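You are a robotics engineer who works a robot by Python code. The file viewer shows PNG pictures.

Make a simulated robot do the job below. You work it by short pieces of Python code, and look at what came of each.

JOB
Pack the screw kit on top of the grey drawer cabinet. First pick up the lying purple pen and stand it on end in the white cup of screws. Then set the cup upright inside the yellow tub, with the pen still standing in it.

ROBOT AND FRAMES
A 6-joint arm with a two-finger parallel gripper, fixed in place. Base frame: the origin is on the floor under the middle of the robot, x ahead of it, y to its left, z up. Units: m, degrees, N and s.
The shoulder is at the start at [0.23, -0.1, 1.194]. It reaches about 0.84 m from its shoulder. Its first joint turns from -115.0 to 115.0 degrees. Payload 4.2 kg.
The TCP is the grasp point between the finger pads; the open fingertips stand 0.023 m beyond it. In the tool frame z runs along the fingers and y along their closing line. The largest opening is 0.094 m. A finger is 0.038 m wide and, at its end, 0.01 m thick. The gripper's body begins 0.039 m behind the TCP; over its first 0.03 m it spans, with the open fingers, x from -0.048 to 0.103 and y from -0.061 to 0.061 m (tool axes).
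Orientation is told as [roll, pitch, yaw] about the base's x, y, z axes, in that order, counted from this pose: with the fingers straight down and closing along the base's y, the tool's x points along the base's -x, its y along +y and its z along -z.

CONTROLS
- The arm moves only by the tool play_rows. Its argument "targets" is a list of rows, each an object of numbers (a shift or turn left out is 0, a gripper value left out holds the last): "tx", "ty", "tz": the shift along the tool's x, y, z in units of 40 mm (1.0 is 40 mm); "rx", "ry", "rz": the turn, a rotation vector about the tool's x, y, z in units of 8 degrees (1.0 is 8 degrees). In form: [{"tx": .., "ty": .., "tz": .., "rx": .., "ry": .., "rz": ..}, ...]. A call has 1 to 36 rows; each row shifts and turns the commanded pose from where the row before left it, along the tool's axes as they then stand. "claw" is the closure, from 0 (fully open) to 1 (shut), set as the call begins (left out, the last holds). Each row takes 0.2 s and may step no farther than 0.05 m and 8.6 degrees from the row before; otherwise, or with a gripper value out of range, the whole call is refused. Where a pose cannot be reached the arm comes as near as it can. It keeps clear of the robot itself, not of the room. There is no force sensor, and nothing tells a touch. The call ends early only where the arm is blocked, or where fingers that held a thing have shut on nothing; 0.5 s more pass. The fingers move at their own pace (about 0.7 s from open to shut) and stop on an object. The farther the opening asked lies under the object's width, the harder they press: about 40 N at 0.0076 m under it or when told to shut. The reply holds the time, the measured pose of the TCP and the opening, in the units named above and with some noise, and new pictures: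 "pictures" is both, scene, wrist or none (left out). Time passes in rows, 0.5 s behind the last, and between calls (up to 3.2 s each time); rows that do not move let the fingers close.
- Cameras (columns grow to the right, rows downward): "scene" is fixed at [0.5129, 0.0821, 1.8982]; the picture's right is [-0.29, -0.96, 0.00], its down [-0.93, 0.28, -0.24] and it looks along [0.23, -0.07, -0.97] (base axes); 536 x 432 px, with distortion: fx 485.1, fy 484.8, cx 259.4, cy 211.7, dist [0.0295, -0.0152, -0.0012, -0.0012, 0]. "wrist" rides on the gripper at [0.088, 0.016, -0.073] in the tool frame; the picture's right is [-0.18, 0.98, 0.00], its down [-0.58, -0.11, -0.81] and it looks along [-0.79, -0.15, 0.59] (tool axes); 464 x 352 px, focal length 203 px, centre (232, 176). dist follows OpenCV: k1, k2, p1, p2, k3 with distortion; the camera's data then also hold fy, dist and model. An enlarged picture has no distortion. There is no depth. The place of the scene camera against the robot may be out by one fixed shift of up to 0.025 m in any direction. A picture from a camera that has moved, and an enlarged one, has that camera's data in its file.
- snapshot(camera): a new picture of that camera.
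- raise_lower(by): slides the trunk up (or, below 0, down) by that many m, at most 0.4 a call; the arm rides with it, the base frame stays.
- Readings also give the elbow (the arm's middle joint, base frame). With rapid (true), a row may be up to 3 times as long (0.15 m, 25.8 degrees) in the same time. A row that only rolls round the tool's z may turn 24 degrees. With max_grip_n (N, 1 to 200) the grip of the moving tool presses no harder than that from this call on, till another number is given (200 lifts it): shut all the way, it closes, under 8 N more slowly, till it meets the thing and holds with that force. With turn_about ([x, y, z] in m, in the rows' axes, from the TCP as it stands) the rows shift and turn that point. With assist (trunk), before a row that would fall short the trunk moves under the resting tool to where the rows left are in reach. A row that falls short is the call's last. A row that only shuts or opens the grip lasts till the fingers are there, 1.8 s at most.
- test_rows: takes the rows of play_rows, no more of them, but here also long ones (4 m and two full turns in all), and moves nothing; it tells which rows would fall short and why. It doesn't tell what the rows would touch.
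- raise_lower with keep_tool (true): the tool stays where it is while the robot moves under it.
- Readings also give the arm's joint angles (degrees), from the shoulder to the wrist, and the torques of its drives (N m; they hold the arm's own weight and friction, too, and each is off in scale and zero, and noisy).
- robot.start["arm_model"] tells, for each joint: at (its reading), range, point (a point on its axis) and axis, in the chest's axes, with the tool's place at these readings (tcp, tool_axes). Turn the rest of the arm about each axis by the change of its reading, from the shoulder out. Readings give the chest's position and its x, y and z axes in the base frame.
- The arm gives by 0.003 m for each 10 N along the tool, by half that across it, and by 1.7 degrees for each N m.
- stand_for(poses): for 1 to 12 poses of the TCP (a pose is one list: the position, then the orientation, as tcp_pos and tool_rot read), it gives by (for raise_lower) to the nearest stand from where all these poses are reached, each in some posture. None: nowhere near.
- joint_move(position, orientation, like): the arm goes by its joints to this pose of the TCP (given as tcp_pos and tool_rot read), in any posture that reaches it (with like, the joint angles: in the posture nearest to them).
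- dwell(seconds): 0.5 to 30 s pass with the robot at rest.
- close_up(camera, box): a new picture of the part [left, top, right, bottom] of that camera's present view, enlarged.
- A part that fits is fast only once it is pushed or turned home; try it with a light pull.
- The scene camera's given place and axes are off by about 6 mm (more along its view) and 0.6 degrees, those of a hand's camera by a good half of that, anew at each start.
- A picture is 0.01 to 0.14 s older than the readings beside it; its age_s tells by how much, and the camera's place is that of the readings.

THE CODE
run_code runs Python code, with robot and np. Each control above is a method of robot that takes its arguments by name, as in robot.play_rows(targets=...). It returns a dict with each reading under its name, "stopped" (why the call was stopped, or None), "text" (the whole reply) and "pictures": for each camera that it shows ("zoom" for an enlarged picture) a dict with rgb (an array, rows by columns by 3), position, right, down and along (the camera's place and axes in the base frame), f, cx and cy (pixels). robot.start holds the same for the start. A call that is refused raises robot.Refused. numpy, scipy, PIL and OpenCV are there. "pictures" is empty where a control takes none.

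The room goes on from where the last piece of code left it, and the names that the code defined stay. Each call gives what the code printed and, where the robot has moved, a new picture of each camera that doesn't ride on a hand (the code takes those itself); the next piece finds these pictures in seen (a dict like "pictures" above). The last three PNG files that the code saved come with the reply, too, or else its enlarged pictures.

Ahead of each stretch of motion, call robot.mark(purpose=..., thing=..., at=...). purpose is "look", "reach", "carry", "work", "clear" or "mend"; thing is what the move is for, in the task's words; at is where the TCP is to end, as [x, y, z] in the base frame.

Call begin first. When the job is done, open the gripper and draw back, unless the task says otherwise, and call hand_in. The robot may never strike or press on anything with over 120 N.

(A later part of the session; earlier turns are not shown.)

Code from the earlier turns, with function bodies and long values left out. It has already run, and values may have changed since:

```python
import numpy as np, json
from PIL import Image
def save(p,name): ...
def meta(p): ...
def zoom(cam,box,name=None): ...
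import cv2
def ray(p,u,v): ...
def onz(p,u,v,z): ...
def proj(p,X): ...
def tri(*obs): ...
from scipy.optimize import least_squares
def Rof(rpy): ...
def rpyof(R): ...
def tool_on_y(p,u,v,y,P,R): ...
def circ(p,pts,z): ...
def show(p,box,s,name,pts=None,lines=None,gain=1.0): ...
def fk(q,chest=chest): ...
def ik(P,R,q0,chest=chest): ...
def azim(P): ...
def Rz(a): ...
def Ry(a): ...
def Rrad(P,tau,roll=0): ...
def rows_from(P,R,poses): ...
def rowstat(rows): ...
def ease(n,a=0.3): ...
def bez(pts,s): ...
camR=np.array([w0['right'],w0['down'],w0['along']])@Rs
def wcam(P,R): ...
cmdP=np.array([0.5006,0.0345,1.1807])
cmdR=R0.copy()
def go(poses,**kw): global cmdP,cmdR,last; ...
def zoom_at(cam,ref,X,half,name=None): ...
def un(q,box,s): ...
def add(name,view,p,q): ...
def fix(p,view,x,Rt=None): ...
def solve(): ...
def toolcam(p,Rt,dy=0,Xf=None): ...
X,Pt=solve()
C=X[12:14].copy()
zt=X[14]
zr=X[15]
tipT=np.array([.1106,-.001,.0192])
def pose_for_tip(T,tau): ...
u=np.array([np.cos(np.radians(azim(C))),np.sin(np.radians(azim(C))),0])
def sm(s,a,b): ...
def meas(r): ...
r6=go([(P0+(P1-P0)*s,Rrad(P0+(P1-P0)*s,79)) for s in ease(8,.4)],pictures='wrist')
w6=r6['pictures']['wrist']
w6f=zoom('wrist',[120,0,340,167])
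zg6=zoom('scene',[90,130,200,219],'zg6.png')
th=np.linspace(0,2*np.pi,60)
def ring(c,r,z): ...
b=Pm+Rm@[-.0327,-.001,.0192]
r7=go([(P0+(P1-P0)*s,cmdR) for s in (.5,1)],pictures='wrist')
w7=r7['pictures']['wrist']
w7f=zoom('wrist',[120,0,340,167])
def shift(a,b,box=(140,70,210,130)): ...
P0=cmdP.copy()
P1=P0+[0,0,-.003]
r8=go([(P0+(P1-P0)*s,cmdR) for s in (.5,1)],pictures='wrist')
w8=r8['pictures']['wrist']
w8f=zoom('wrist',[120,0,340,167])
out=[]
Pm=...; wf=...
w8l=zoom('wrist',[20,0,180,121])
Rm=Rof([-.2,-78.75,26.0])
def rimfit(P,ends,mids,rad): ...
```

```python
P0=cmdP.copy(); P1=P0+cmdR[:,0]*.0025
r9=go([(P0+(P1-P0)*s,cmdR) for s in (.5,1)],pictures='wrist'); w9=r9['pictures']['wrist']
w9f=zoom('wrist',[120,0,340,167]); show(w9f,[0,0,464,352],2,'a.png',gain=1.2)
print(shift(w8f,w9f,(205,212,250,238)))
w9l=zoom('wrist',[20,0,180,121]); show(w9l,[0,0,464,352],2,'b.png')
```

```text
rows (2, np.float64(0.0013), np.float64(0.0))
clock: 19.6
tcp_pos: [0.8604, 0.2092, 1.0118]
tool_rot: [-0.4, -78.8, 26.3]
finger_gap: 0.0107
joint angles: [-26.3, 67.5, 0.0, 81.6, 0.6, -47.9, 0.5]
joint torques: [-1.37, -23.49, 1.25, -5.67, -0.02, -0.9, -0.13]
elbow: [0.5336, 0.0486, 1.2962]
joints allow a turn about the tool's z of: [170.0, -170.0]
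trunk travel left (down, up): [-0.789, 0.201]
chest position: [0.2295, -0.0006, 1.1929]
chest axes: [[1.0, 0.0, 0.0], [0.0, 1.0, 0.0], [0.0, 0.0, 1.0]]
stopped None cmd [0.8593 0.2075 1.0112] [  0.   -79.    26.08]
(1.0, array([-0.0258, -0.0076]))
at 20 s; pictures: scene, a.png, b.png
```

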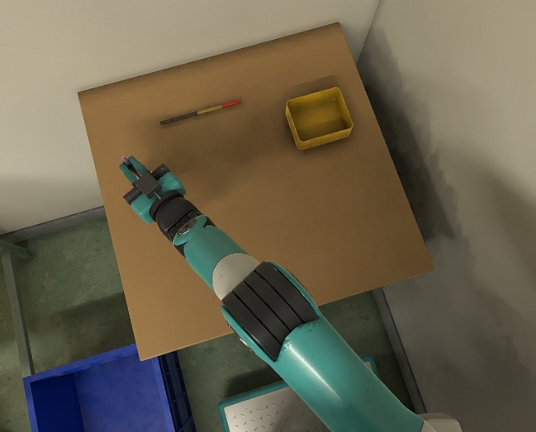

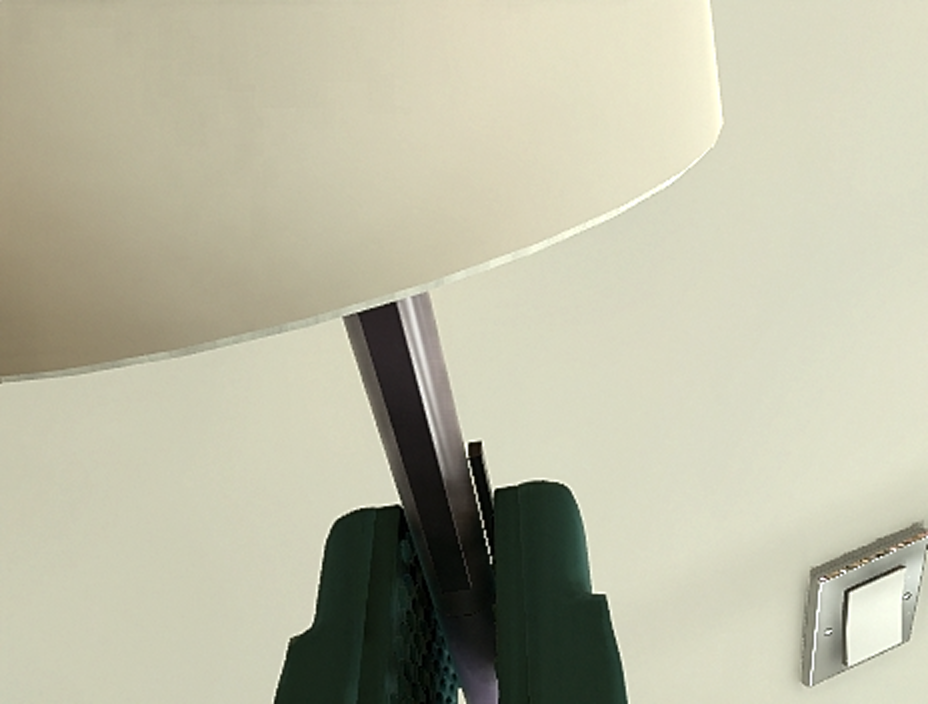

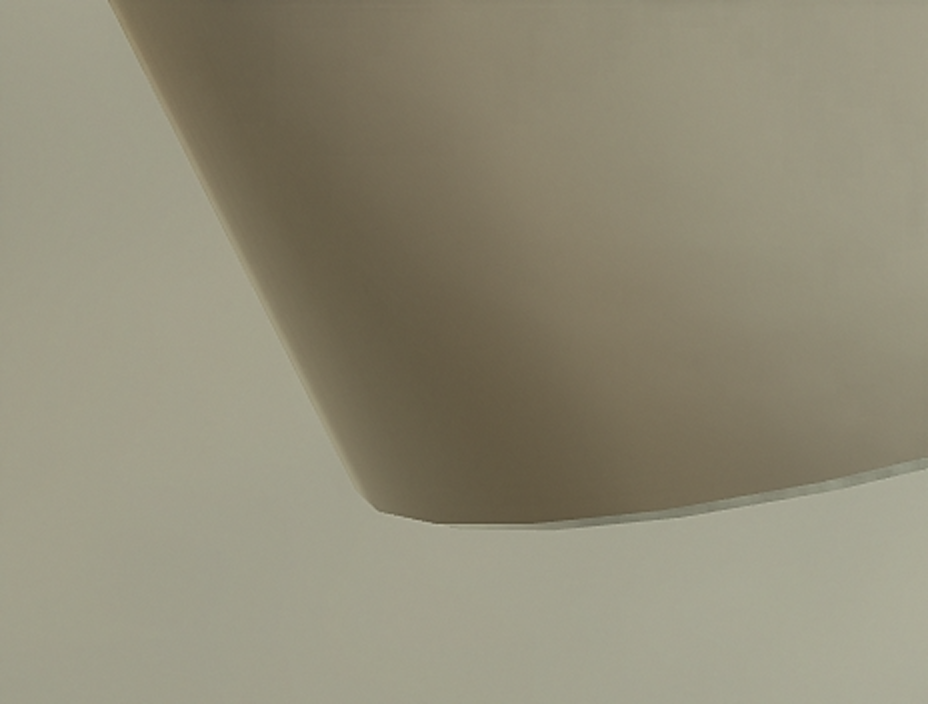

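```python
robot.mark(purpose='clear',thing='purple pen',at=cmdP.tolist())
r10=go([(cmdP,cmdR)],claw=0.15,pictures='wrist'); w10=r10['pictures']['wrist']; save(w10,'w10.png')
w10f=zoom('wrist',[120,0,340,167]); show(w10f,[0,0,464,352],2,'a.png',gain=1.2)
zg10=zoom('scene',[90,120,200,209],'zg10.png')
```

```text
rows (1, np.float64(0.0), np.float64(0.0))
clock: 20.6
tcp_pos: [0.8599, 0.2097, 1.0107]
tool_rot: [-0.9, -78.8, 26.8]
finger_gap: 0.0801
joint angles: [-26.3, 67.6, 0.0, 81.6, 0.7, -48.0, 0.4]
joint torques: [-0.87, -25.37, 1.26, -6.71, 0.01, -1.15, -0.17]
elbow: [0.5335, 0.0503, 1.2922]
joints allow a turn about the tool's z of: [170.0, -170.0]
trunk travel left (down, up): [-0.789, 0.201]
chest position: [0.2296, -0.0006, 1.1929]
chest axes: [[1.0, 0.0, -0.0001], [0.0, 1.0, 0.0], [0.0001, 0.0, 1.0]]
stopped None cmd [0.8593 0.2075 1.0112] [  0.   -79.    26.08]
at 21 s; pictures: scene, w10.png, a.png, zg10.png
```

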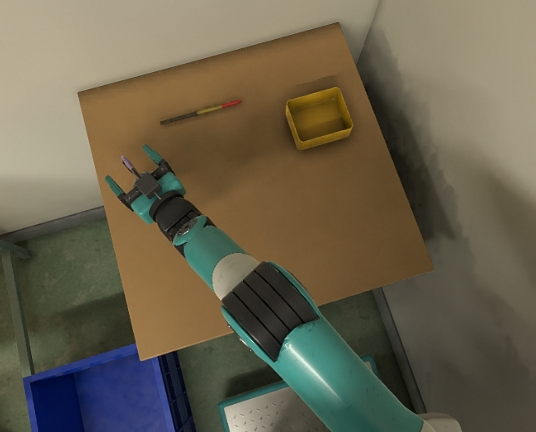

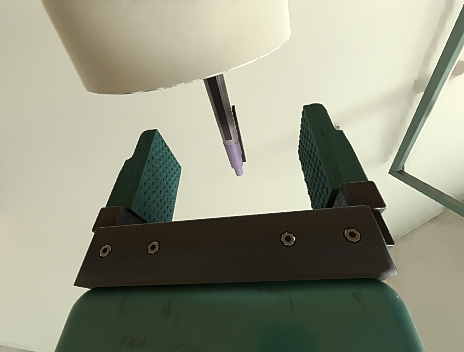

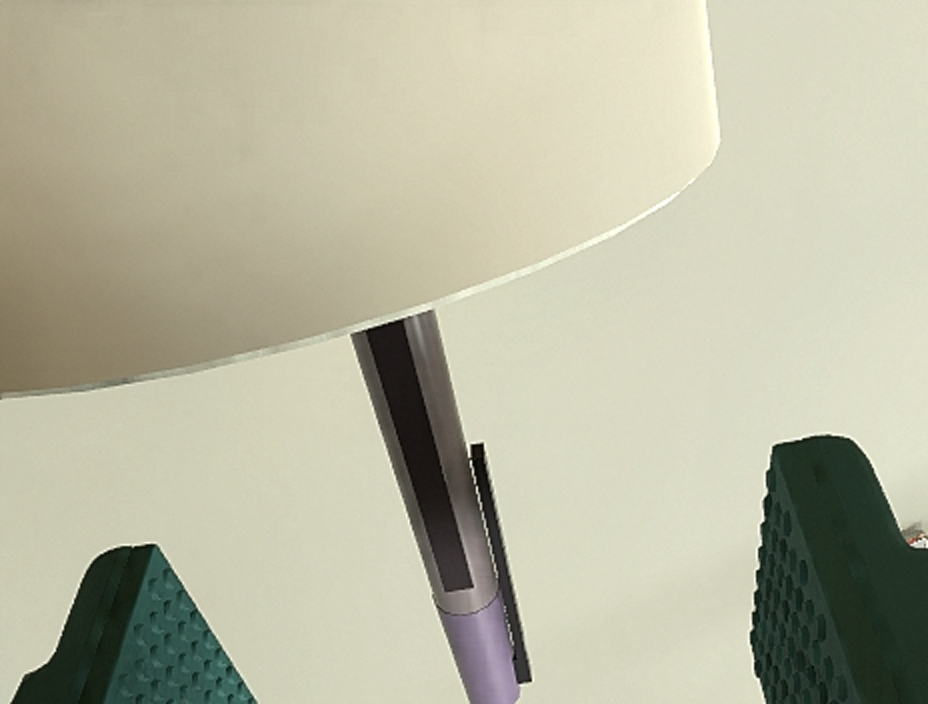

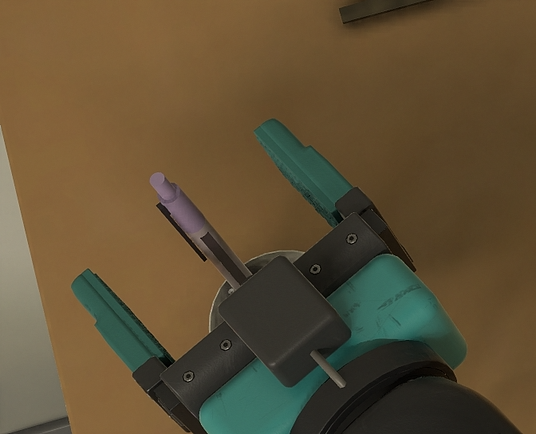

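```python
v=np.array([-u[1],u[0],0]); C2=np.array([.8472,.2001,0]); print('lateral of cup against commanded plane',(C2-cmdP)@cmdR[:,1])
TAU=36
Pg=np.array([C2[0],C2[1],zt+0.047]); P0=cmdP.copy(); N=14; poses=[]; q=np.array(r10['joint angles'])
pen0=cmdP+cmdR@tipT; pend=-cmdR[:,0]
for i in range(N):
    t=(i+1)/N
    P=P0.copy(); P[:2]+=(Pg-P0)[:2]*sm(t,0,.7); P[2]+=(Pg-P0)[2]*sm(t,.08,1)
    R=Rrad(P,79+(TAU-79)*sm(t,0,.85)); poses.append((P,R)); q,e=ik(P,R,q)
    box=P+R@[-.048,0,-.039]; cams=np.array([P+R@c for c in([.116,.016,-.08],[.103,.016,-.06],[.08,.016,-.06])])
    print(i,P.round(3),q[5],'pen gap %.3f'%(np.linalg.norm(np.cross(box-pen0,pend))-.005),'cam z %.3f'%(cams[:,2].min()-zt),'cam r %.3f'%np.linalg.norm(cams[:,:2]-C2[:2],axis=1).min())
tr=robot.test_rows(targets=rows_from(cmdP,cmdR,poses))['text']; print(tr)
assert 'every row is in reach' in tr
robot.mark(purpose='reach',thing='white cup of screws',at=Pg.tolist())
r11=go(poses,pictures='wrist'); w11=r11['pictures']['wrist']; save(w11,'w11.png')
w11f=zoom('wrist',[110,50,350,232]); show(w11f,[0,0,464,352],2,'a.png',gain=1.2)
zg11=zoom('scene',[90,130,200,219],'zg11.png')
```

```text
lateral of cup against commanded plane -0.001330430654594965
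0 [0.859 0.207 1.011] -47.2 pen gap 0.053 cam z 0.017 cam r 0.064
1 [0.858 0.207 1.01 ] -44.3 pen gap 0.052 cam z 0.020 cam r 0.067
2 [0.857 0.206 1.007] -40.0 pen gap 0.050 cam z 0.024 cam r 0.073
3 [0.855 0.205 1.003] -34.5 pen gap 0.046 cam z 0.028 cam r 0.079
4 [0.853 0.204 0.997] -28.0 pen gap 0.042 cam z 0.033 cam r 0.085
5 [0.851 0.203 0.99 ] -21.0 pen gap 0.038 cam z 0.038 cam r 0.091
6 [0.85  0.202 0.982] -13.8 pen gap 0.033 cam z 0.041 cam r 0.095
7 [0.848 0.201 0.974] -6.8 pen gap 0.027 cam z 0.043 cam r 0.099
8 [0.847 0.2   0.967] -0.6 pen gap 0.022 cam z 0.044 cam r 0.101
9 [0.847 0.2   0.96 ] 4.5 pen gap 0.017 cam z 0.044 cam r 0.101
10 [0.847 0.2   0.954] 7.8 pen gap 0.014 cam z 0.043 cam r 0.101
11 [0.847 0.2   0.949] 8.7 pen gap 0.012 cam z 0.039 cam r 0.101
12 [0.847 0.2   0.946] 8.5 pen gap 0.011 cam z 0.036 cam r 0.101
13 [0.847 0.2   0.944] 8.4 pen gap 0.011 cam z 0.035 cam r 0.101
every row is in reach
rows (14, np.float64(0.0079), np.float64(5.38))
clock: 23.8
tcp_pos: [0.8472, 0.2007, 0.9447]
tool_rot: [0.2, -35.9, 25.8]
finger_gap: 0.0801
joint angles: [-25.8, 69.1, 0.0, 66.4, -0.2, 8.4, 0.0]
joint torques: [-1.32, -26.1, 1.3, -7.82, 0.1, -0.76, -0.12]
elbow: [0.5361, 0.0501, 1.2844]
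joints allow a turn about the tool's z of: [170.0, -170.0]
trunk travel left (down, up): [-0.789, 0.201]
chest position: [0.2296, -0.0006, 1.1929]
chest axes: [[1.0, 0.0, -0.0001], [0.0, 1.0, 0.0], [0.0001, 0.0, 1.0]]
stopped None cmd [0.8472 0.2001 0.9444] [  0.   -36.    25.97]
at 24 s; pictures: scene, w11.png, a.png, zg11.png
```

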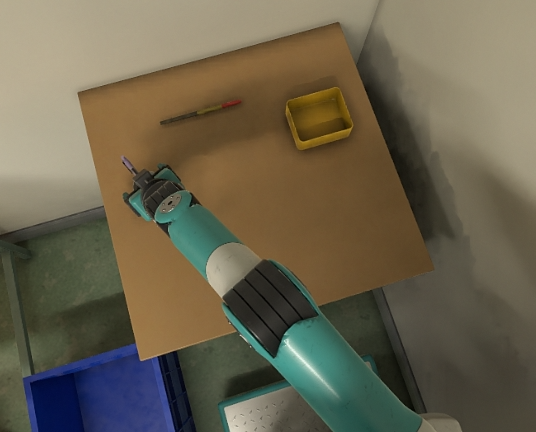

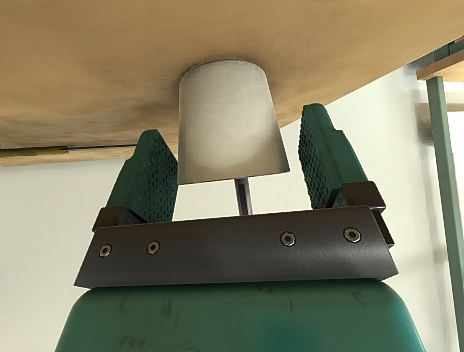

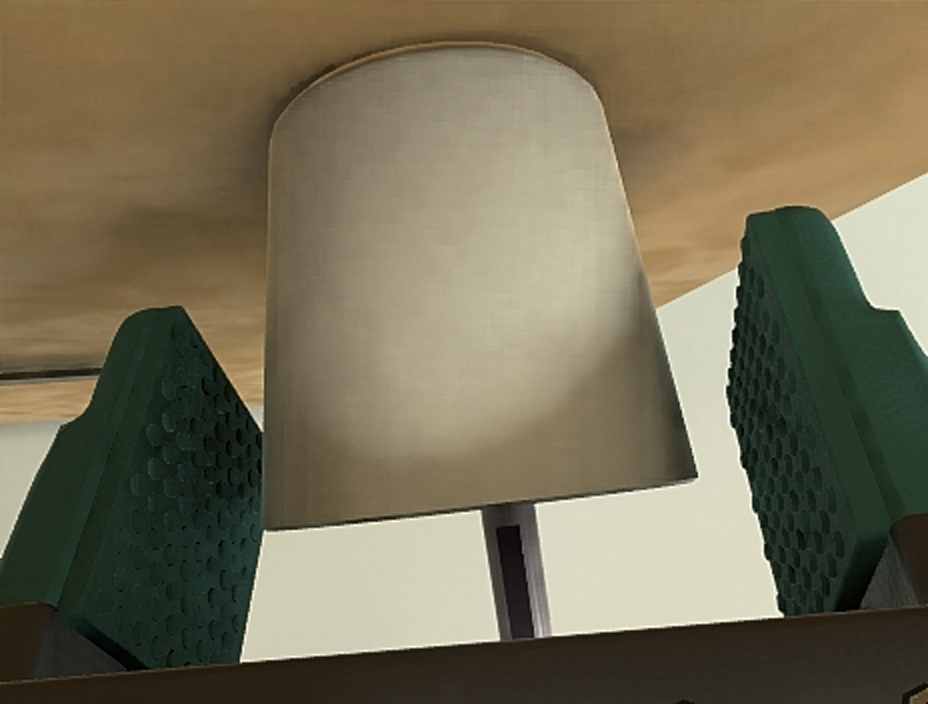

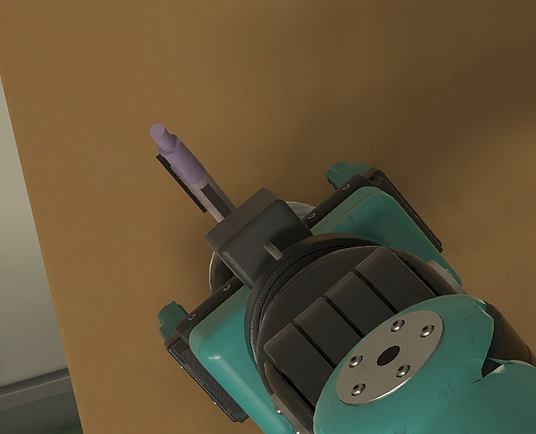

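```python
Pm,Rm=meas(r11)
def cupfit(p,ends,Rm,rad):
    tcm=toolcam(p,Rm); o=Rm@tcm['position']; ds=[Rm@ray(tcm,*q)[1] for q in ends]
    hs=[d[:2]/np.linalg.norm(d[:2]) for d in ds]; m=hs[0]+hs[1]; m/=np.linalg.norm(m)
    half=np.arccos(hs[0]@m); D=rad/np.sin(half)
    zs_=[o[2]+d[2]/np.linalg.norm(d[:2])*D*np.cos(half) for d in ds]
    c=np.r_[o[:2]+m*D,np.mean(zs_)]; return c,Rm.T@c,zs_
for rad in (.030,.0308): print(cupfit(w11f,[un((263,530),(0,0),2),un((697,478),(0,0),2)],Rm,rad))
tcm=toolcam(w11f,Rm)
print(onz(tcm,*un((181,306),(0,0),2),.0222),onz(tcm,*un((748,215),(0,0),2),.0222))
```

```text
(array([-0.0015, -0.    ,  0.0069]), array([-0.003 ,  0.0007, -0.0064]), [np.float64(0.0071336554699653505), np.float64(0.006759887868052267)])
(array([0.0013, 0.0009, 0.007 ]), array([-0.0054,  0.0002, -0.0047]), [np.float64(0.0071710775360207795), np.float64(0.006787342798056681)])
[ 0.0167 -0.0417  0.0222] [0.0171 0.0415 0.0222]
at 24 s; pictures: none, as the robot has not moved
```

```python
r12=go([(cmdP,cmdR)],claw=1.0,max_grip_n=7.5,pictures='wrist'); w12=r12['pictures']['wrist']
w12f=zoom('wrist',[110,50,350,232]); show(w12f,[0,0,464,352],2,'a.png',gain=1.2)
zg12=zoom('scene',[90,130,200,219],'zg12.png')
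ztub2=zoom('scene',[275,80,365,155]); show(ztub2,[40,20,500,420],2,'b.png',gain=1.4)
```

```text
rows (1, np.float64(0.0), np.float64(0.0))
clock: 25.9
tcp_pos: [0.8473, 0.2009, 0.9444]
tool_rot: [0.2, -35.9, 25.8]
finger_gap: 0.0607
joint angles: [-25.8, 69.2, 0.0, 66.4, -0.2, 8.4, 0.0]
joint torques: [-0.78, -26.12, 1.25, -7.38, 0.02, -0.67, -0.19]
elbow: [0.5361, 0.0501, 1.2844]
joints allow a turn about the tool's z of: [170.0, -170.0]
trunk travel left (down, up): [-0.789, 0.201]
chest position: [0.2296, -0.0006, 1.1929]
chest axes: [[1.0, 0.0, -0.0001], [0.0, 1.0, 0.0], [0.0001, 0.0, 1.0]]
stopped None cmd [0.8472 0.2001 0.9444] [  0.   -36.    25.97]
at 26 s; pictures: scene, a.png, zg12.png, b.png
```

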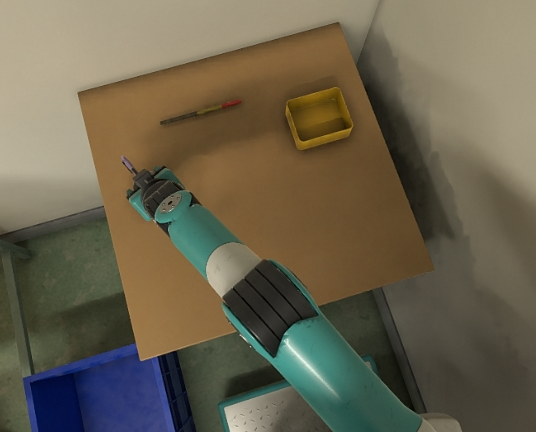

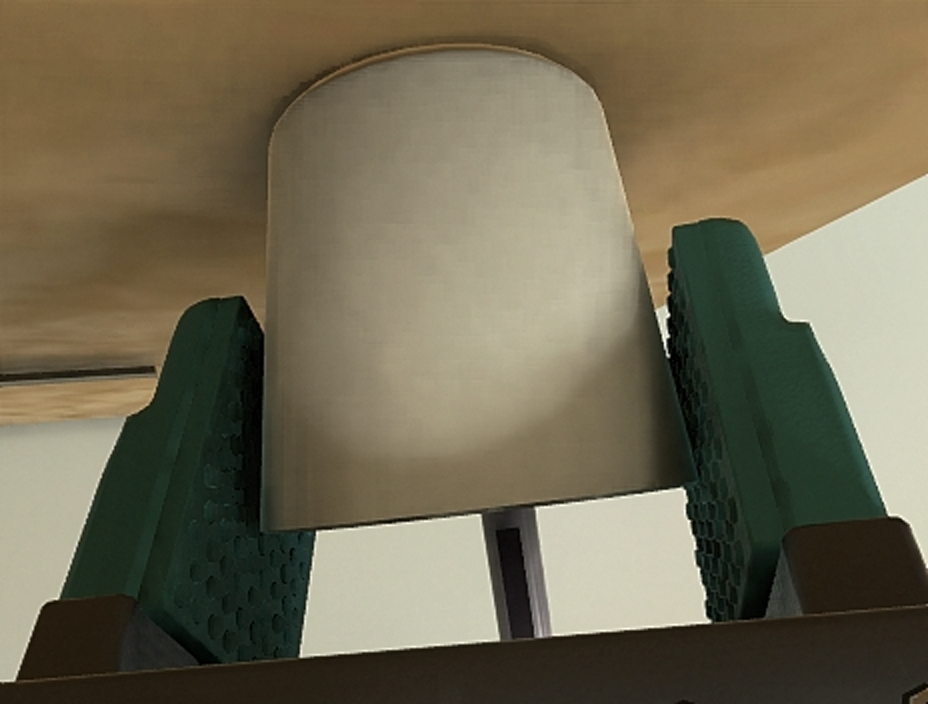

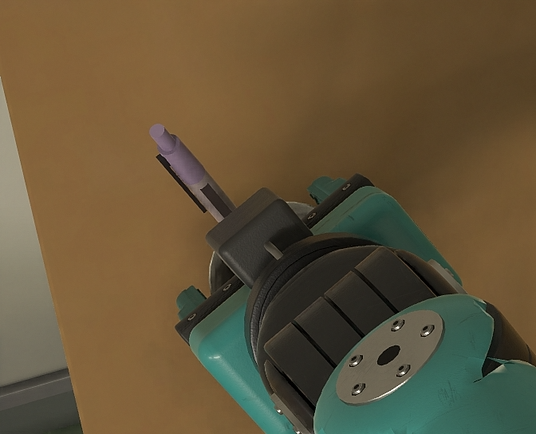

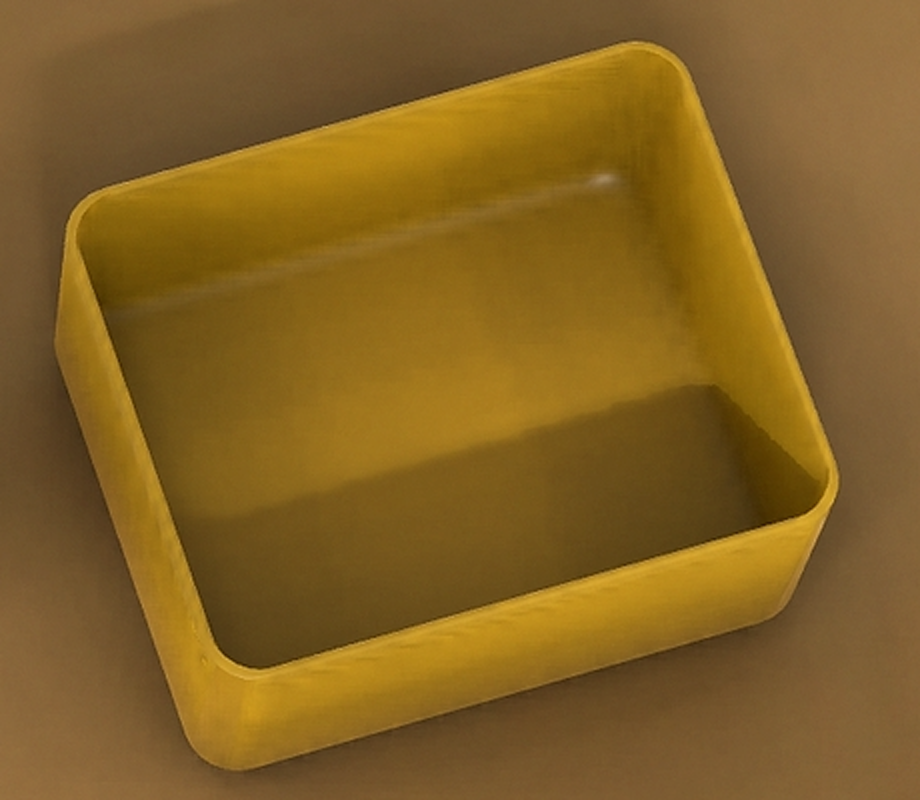

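```python
zt2=fix(ztub2,'s',X); U=lambda q:un(q,(40,20),2)
for z in (.947,.955):
    print(z,'far',[onz(zt2,*U(q),z)[:2] for q in [(150,172),(600,47)]],'near',[onz(zt2,*U(q),z)[:2] for q in [(300,668),(780,527)]],'left',[onz(zt2,*U(q),z)[:2] for q in [(76,270),(200,630)]],'right',[onz(zt2,*U(q),z)[:2] for q in [(698,100),(828,440)]])
print('base near',[onz(zt2,*U(q),zt+.003)[:2] for q in [(280,760),(750,625)]],'left',[onz(zt2,*U(q),zt+.003)[:2] for q in [(62,370),(180,720)]])
Ptub=np.array([.901,-.181,Pg[2]+.003])
robot.mark(purpose='carry',thing='white cup of screws with the pen',at=Ptub.tolist())
P0=cmdP.copy(); P1=P0+[0,-.002,.03]
r13=go([(P0+(P1-P0)*s,Rrad(P0+(P1-P0)*s,TAU)) for s in ease(6,.45)],pictures='wrist')
w13f=zoom('wrist',[110,50,350,232]); show(w13f,[0,0,464,352],2,'a.png',gain=1.2)
```

```text
0.947 far [array([ 0.9506, -0.1377]), array([ 0.9507, -0.2245])] near [array([ 0.8503, -0.1339]), array([ 0.8512, -0.2249])] left [array([ 0.9358, -0.1189]), array([ 0.8624, -0.1191])] right [array([ 0.9353, -0.2383]), array([ 0.8647, -0.2388])]
0.955 far [array([ 0.9468, -0.136 ]), array([ 0.9469, -0.2221])] near [array([ 0.8474, -0.1322]), array([ 0.8483, -0.2224])] left [array([ 0.9322, -0.1173]), array([ 0.8594, -0.1175])] right [array([ 0.9317, -0.2357]), array([ 0.8617, -0.2362])]
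base near [array([ 0.851 , -0.1346]), array([ 0.8512, -0.2274])] left [array([ 0.9381, -0.1193]), array([ 0.8639, -0.1192])]
rows (6, np.float64(0.0083), np.float64(0.04))
clock: 27.3
tcp_pos: [0.848, 0.1981, 0.974]
tool_rot: [0.2, -35.9, 25.8]
finger_gap: 0.0607
joint angles: [-25.7, 65.3, 0.0, 68.8, -0.3, 9.9, -0.1]
joint torques: [-0.34, -26.61, 1.16, -8.05, -0.05, -0.65, -0.22]
elbow: [0.531, 0.0451, 1.3063]
joints allow a turn about the tool's z of: [170.0, -170.0]
trunk travel left (down, up): [-0.789, 0.201]
chest position: [0.2296, -0.0006, 1.1929]
chest axes: [[1.0, 0.0, -0.0001], [0.0, 1.0, 0.0], [0.0001, 0.0, 1.0]]
stopped None cmd [0.8472 0.1981 0.9744] [  0.   -36.    25.82]
at 27 s; pictures: scene, a.png
```

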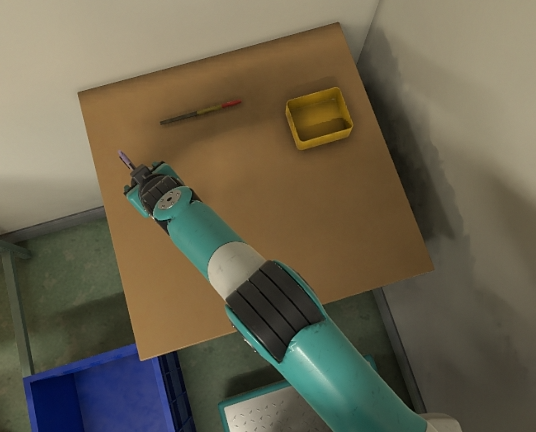

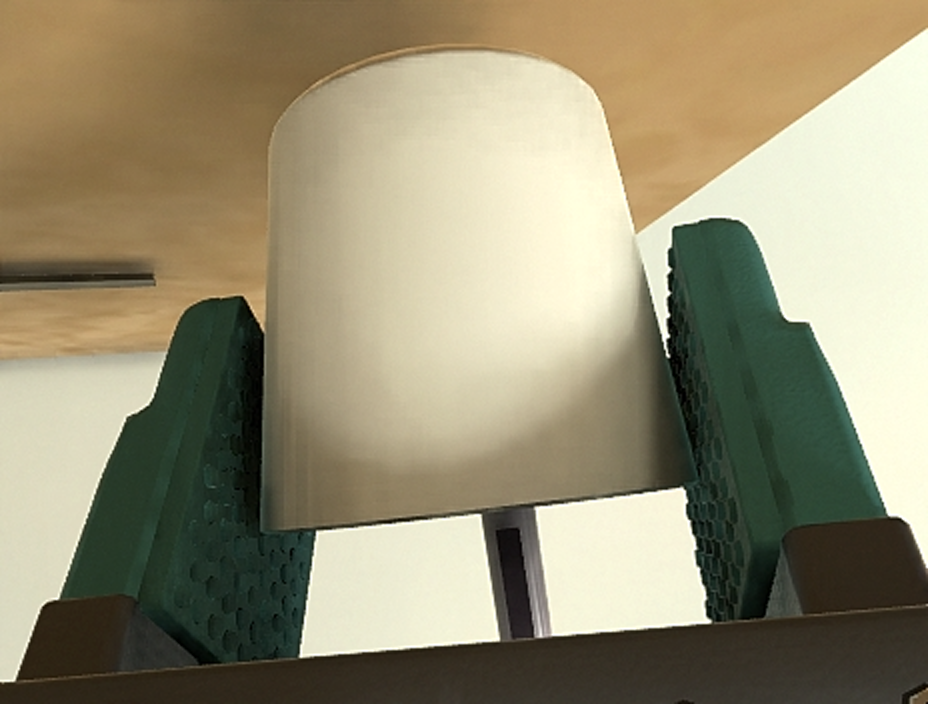

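```python
Pab=np.array([.902,-.180,1.012]); P0=cmdP.copy(); N=28
poses=[]; q=np.array(r13['joint angles'])
for s in ease(N,.35):
    P=bez([P0,P0+[.012,-.07,.05],Pab+[-.003,.07,.025],Pab],s); poses.append((P,Rrad(P,TAU)))
PP=np.array([P0,P0]+[p for p,_ in poses]+[Pab]); print('acc',np.linalg.norm(np.diff(PP,2,axis=0),axis=1).max()/.04,'lowest cup base over tub',(PP[PP[:,1]<-.05,2]-.047).min())
tr=robot.test_rows(targets=rows_from(cmdP,cmdR,poses+[(Ptub,Rrad(Ptub,TAU))]))['text']; print(tr); assert 'every row is in reach' in tr
r14=go(poses,pictures='wrist'); w14=r14['pictures']['wrist']
Pm,Rm=meas(r14); wf=fix(w14,'w',X,Rm)
rect=np.array([[.8505,-.119,.947],[.9506,-.119,.947],[.9506,-.2385,.947],[.8505,-.2385,.947],[.8505,-.119,.947]])
show(w14,[0,0,464,352],2,'b.png',lines=[proj(wf,rect)])
w14f=zoom('wrist',[110,50,350,232]); show(w14f,[0,0,464,352],2,'a.png',gain=1.2)
zg14=zoom('scene',[265,50,395,155],'zg14.png')
```

```text
acc 0.08986295213846467 lowest cup base over tub 0.965
every row is in reach
rows (28, np.float64(0.0258), np.float64(2.23))
clock: 33.3
tcp_pos: [0.9013, -0.1799, 1.011]
tool_rot: [0.1, -35.8, -6.9]
finger_gap: 0.0608
joint angles: [6.7, 59.7, 0.0, 73.1, 0.0, 11.3, 0.2]
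joint torques: [-0.91, -25.36, 1.28, -8.24, 0.06, -0.72, -0.19]
elbow: [0.5449, -0.1392, 1.3397]
joints allow a turn about the tool's z of: [170.0, -170.0]
trunk travel left (down, up): [-0.789, 0.201]
chest position: [0.2297, -0.0007, 1.1929]
chest axes: [[1.0, 0.0, -0.0001], [0.0, 1.0, 0.0001], [0.0001, -0.0001, 1.0]]
stopped None cmd [ 0.902 -0.18   1.012] [  0.   -36.    -6.73]
at 33 s; pictures: scene, b.png, a.png, zg14.png
```

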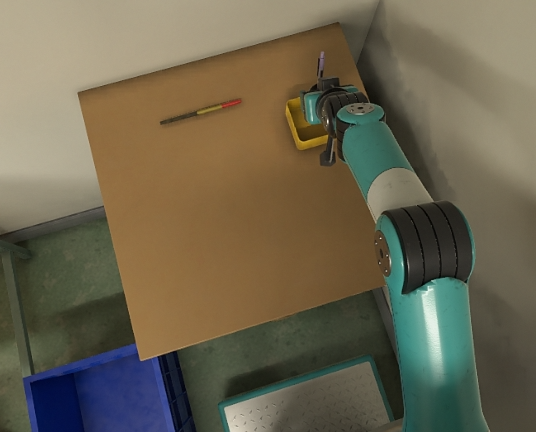

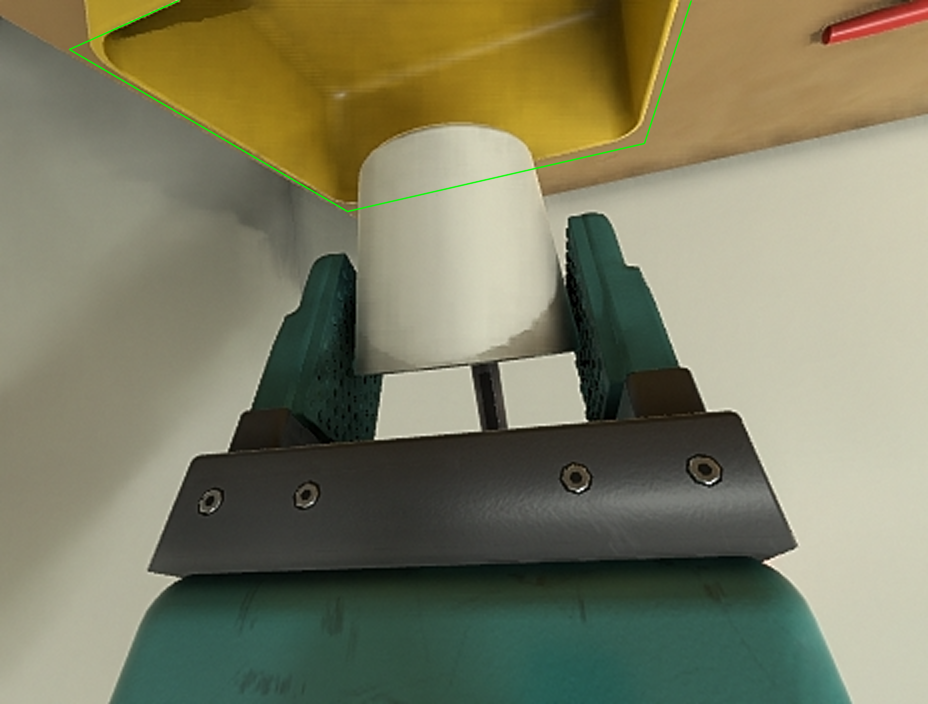

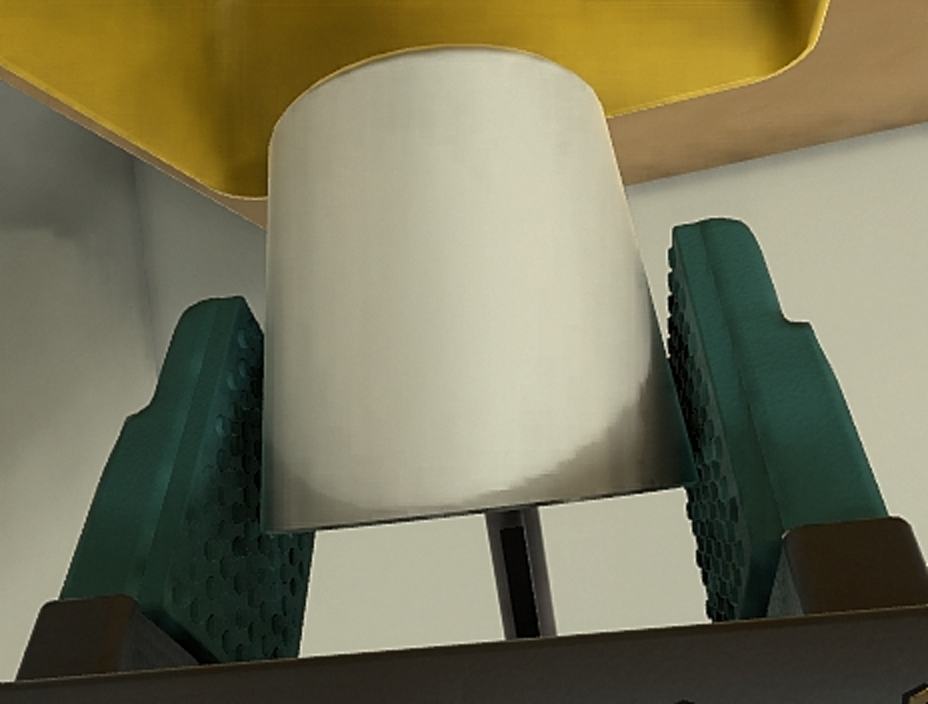

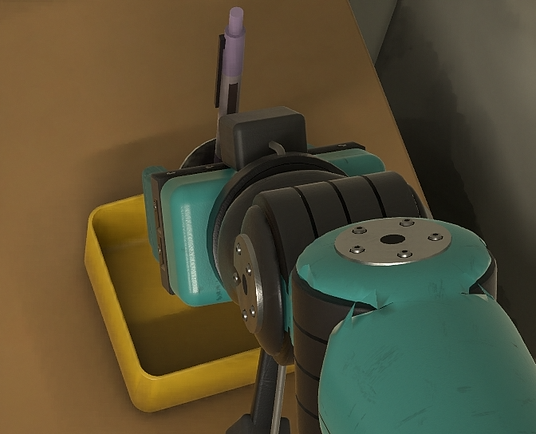

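```python
Ptub=np.array([.902,-.1795,Pg[2]+.002]); P0=cmdP.copy(); N=12
robot.mark(purpose='carry',thing='white cup of screws with the pen',at=Ptub.tolist())
mj=lambda t:10*t**3-15*t**4+6*t**5
poses=[(P0+(Ptub-P0)*mj((i+1)/N),Rrad(P0+(Ptub-P0)*mj((i+1)/N),TAU)) for i in range(N)]
r15=go(poses,pictures='wrist'); w15=r15['pictures']['wrist']; save(w15,'w15.png')
w15f=zoom('wrist',[110,50,350,232]); show(w15f,[0,0,464,352],2,'a.png',gain=1.2)
zg15=zoom('scene',[265,50,395,155],'zg15.png')
```

```text
rows (12, np.float64(0.0101), np.float64(0.01))
clock: 36.0
tcp_pos: [0.9028, -0.1779, 0.9483]
tool_rot: [0.1, -36.0, -7.0]
finger_gap: 0.061
joint angles: [6.6, 67.3, 0.0, 70.1, 0.1, 6.6, 0.3]
joint torques: [-0.77, -23.01, 1.21, -6.42, 0.06, -0.36, -0.22]
elbow: [0.5621, -0.1365, 1.2943]
joints allow a turn about the tool's z of: [170.0, -170.0]
trunk travel left (down, up): [-0.789, 0.201]
chest position: [0.2293, -0.0006, 1.193]
chest axes: [[1.0, 0.0, 0.0002], [0.0, 1.0, 0.0], [-0.0002, 0.0, 1.0]]
stopped None cmd [ 0.902  -0.1795  0.9464] [ -0.   -36.    -6.68]
at 36 s; pictures: scene, w15.png, a.png, zg15.png
```

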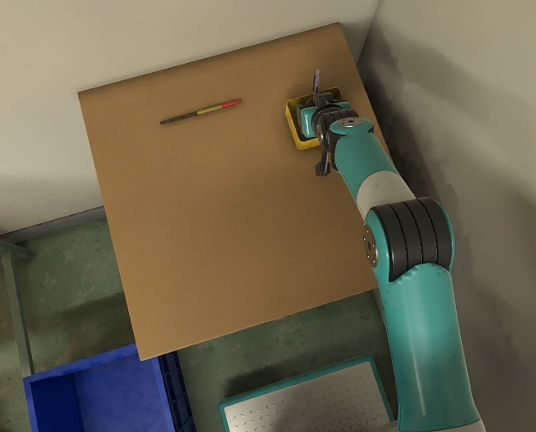

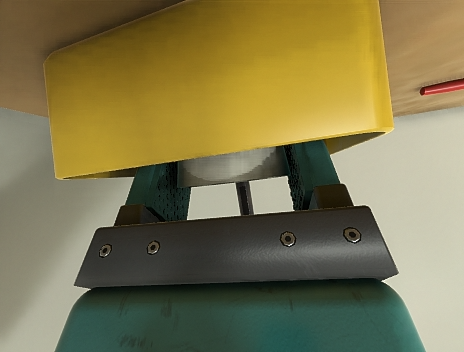

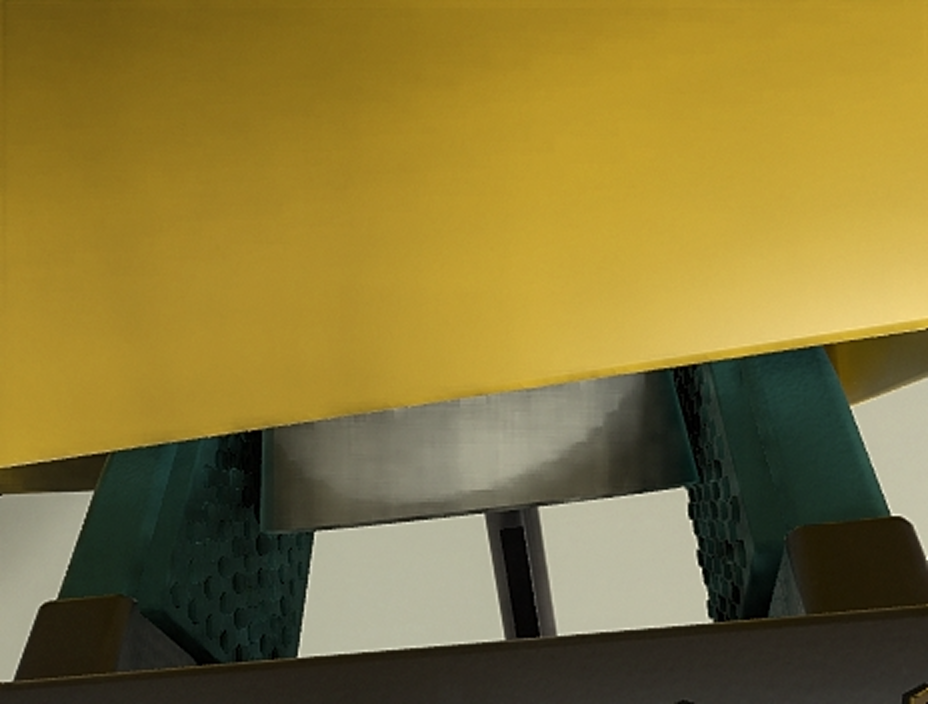

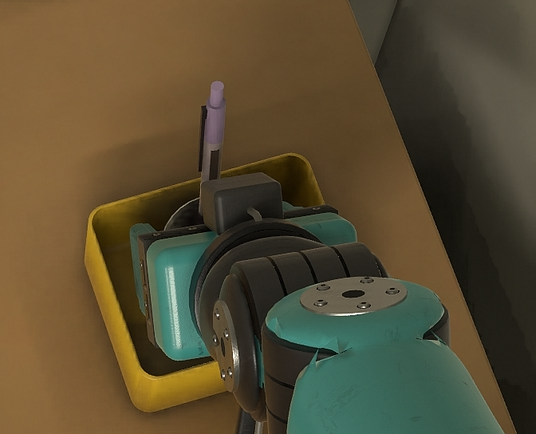

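```python
P0=cmdP.copy(); P1=P0-cmdR[:,2]*.065; P2=P1+np.array([-.085,.01,.085])
robot.mark(purpose='clear',thing='white cup of screws',at=P2.tolist())
poses=[(P0,cmdR)]+[(P0+(P1-P0)*s,Rrad(P0+(P1-P0)*s,TAU)) for s in ease(7,.4)]
r16=go(poses,claw=0.23,pictures='wrist'); save(r16['pictures']['wrist'],'w16.png')
if r16['stopped'] is None and r16['finger_gap']>.068:
    r17=go([(P1+(P2-P1)*s,Rrad(P1+(P2-P1)*s,TAU)) for s in ease(7,.4)],claw=0.0,pictures='wrist'); save(r17['pictures']['wrist'],'w17.png')
zg17=zoom('scene',[265,55,385,152],'zg17.png')
```

```text
rows (8, np.float64(0.0155), np.float64(0.0))
clock: 38.2
tcp_pos: [0.8634, -0.1742, 0.9988]
tool_rot: [0.1, -36.0, -7.0]
finger_gap: 0.0729
joint angles: [6.7, 55.9, 0.0, 85.2, 0.1, 2.9, 0.2]
joint torques: [-0.54, -24.05, 1.28, -6.83, -0.07, -0.59, -0.2]
elbow: [0.5371, -0.135, 1.3602]
joints allow a turn about the tool's z of: [170.0, -170.0]
trunk travel left (down, up): [-0.789, 0.201]
chest position: [0.2295, -0.0007, 1.1929]
chest axes: [[1.0, 0.0, 0.0], [0.0, 1.0, 0.0001], [0.0, -0.0001, 1.0]]
stopped None cmd [ 0.8641 -0.1751  0.999 ] [ -0.   -36.    -6.68]
rows (7, np.float64(0.0287), np.float64(0.0))
clock: 40.2
tcp_pos: [0.779, -0.1639, 1.0825]
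tool_rot: [0.1, -36.0, -7.0]
finger_gap: 0.0942
joint angles: [6.5, 36.2, 0.0, 107.5, 0.2, 0.4, 0.4]
joint torques: [-0.89, -19.03, 1.27, -7.06, 0.07, -0.59, -0.17]
elbow: [0.4658, -0.1253, 1.4543]
joints allow a turn about the tool's z of: [170.0, -170.0]
trunk travel left (down, up): [-0.789, 0.201]
chest position: [0.2296, -0.0007, 1.1929]
chest axes: [[1.0, 0.0, -0.0001], [0.0, 1.0, 0.0001], [0.0001, -0.0001, 1.0]]
stopped None cmd [ 0.7791 -0.1651  1.084 ] [ -0.   -36.    -6.68]
at 40 s; pictures: scene, w16.png, w17.png, zg17.png
```

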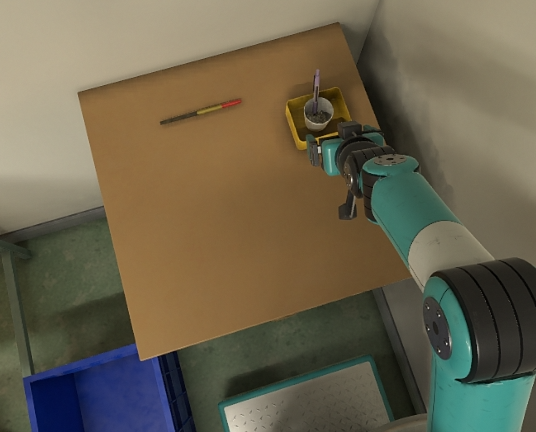

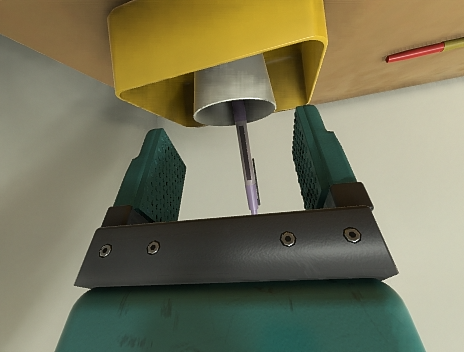

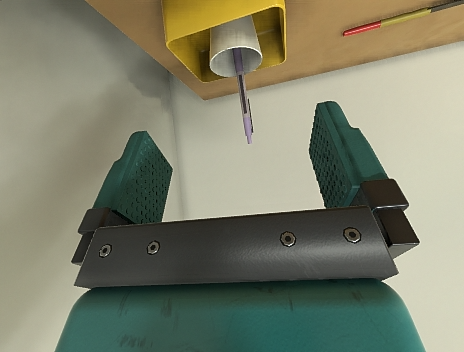

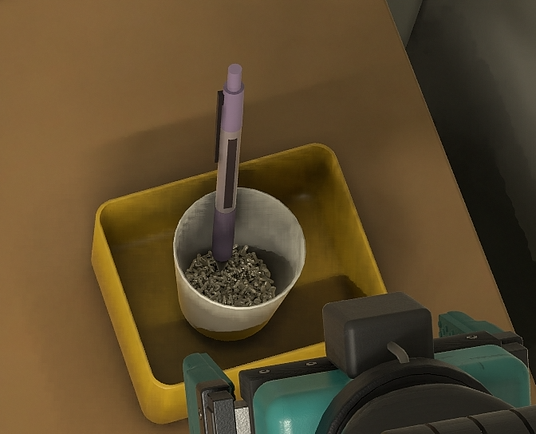

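```python
print(onz(fix(zg15,'s',X),217,88,1.044),onz(fix(zg17,'s',X),234,70,1.044))
zg18=zoom('scene',[265,55,385,152],'zg18.png'); print(shift(zg17,zg18,(205,55,260,130)))
wz=zoom('wrist',[140,0,340,152],'wz.png')
```

```text
[ 0.9457 -0.1783  1.044 ] [ 0.9472 -0.1783  1.044 ]
(0.999, array([-0.3245, -0.6253]))
at 42 s; pictures: zg18.png, wz.png
```

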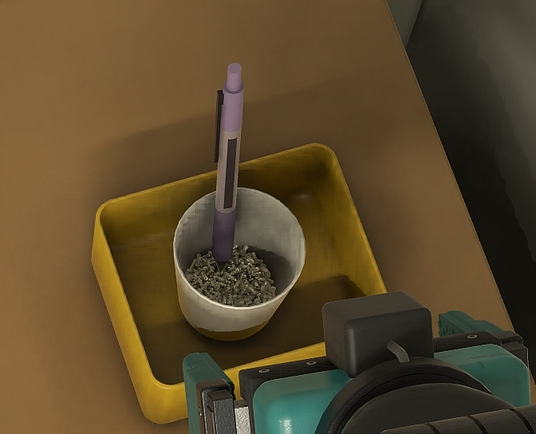

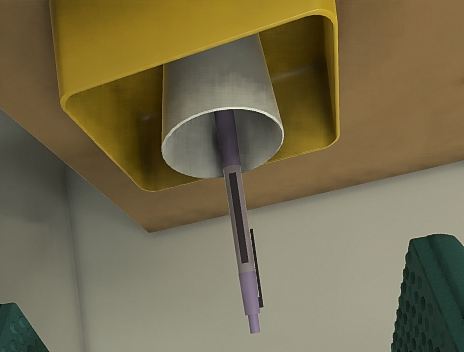

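```python
zg19=zoom('scene',[265,55,385,152],'zg19.png')
print('tub',shift(zg17,zg18,(85,185,140,240)),shift(zg18,zg19,(85,185,140,240)))
print('pen',shift(zg18,zg19,(205,55,260,130)))
Pm,Rm=meas(r17); a_=fix(zg18,'s',X); b_=fix(wz,'w',X,Rm)
top=tri((a_,234,69),(b_,255,332)); low=tri((a_,225,206),(b_,232,169)); d=top[0]-low[0]
print(top,low,np.degrees(np.arccos(d[2]/np.linalg.norm(d))))
```

```text
tub (1.0, array([ 0.0131, -0.0135])) (1.0, array([ 0.0299, -0.0072]))
pen (1.0, array([-0.0037, -0.0071]))
(array([ 0.948 , -0.1795,  1.0432]), [0.0008, 0.0008]) (array([ 0.9274, -0.1785,  0.9551]), [0.0009, 0.0009]) 13.175703238415023
at 42 s; pictures: zg19.png
```

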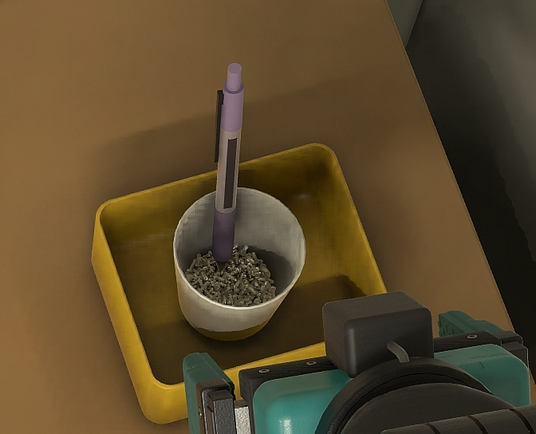

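Request:
hand_in()

```text
Handed in.
```

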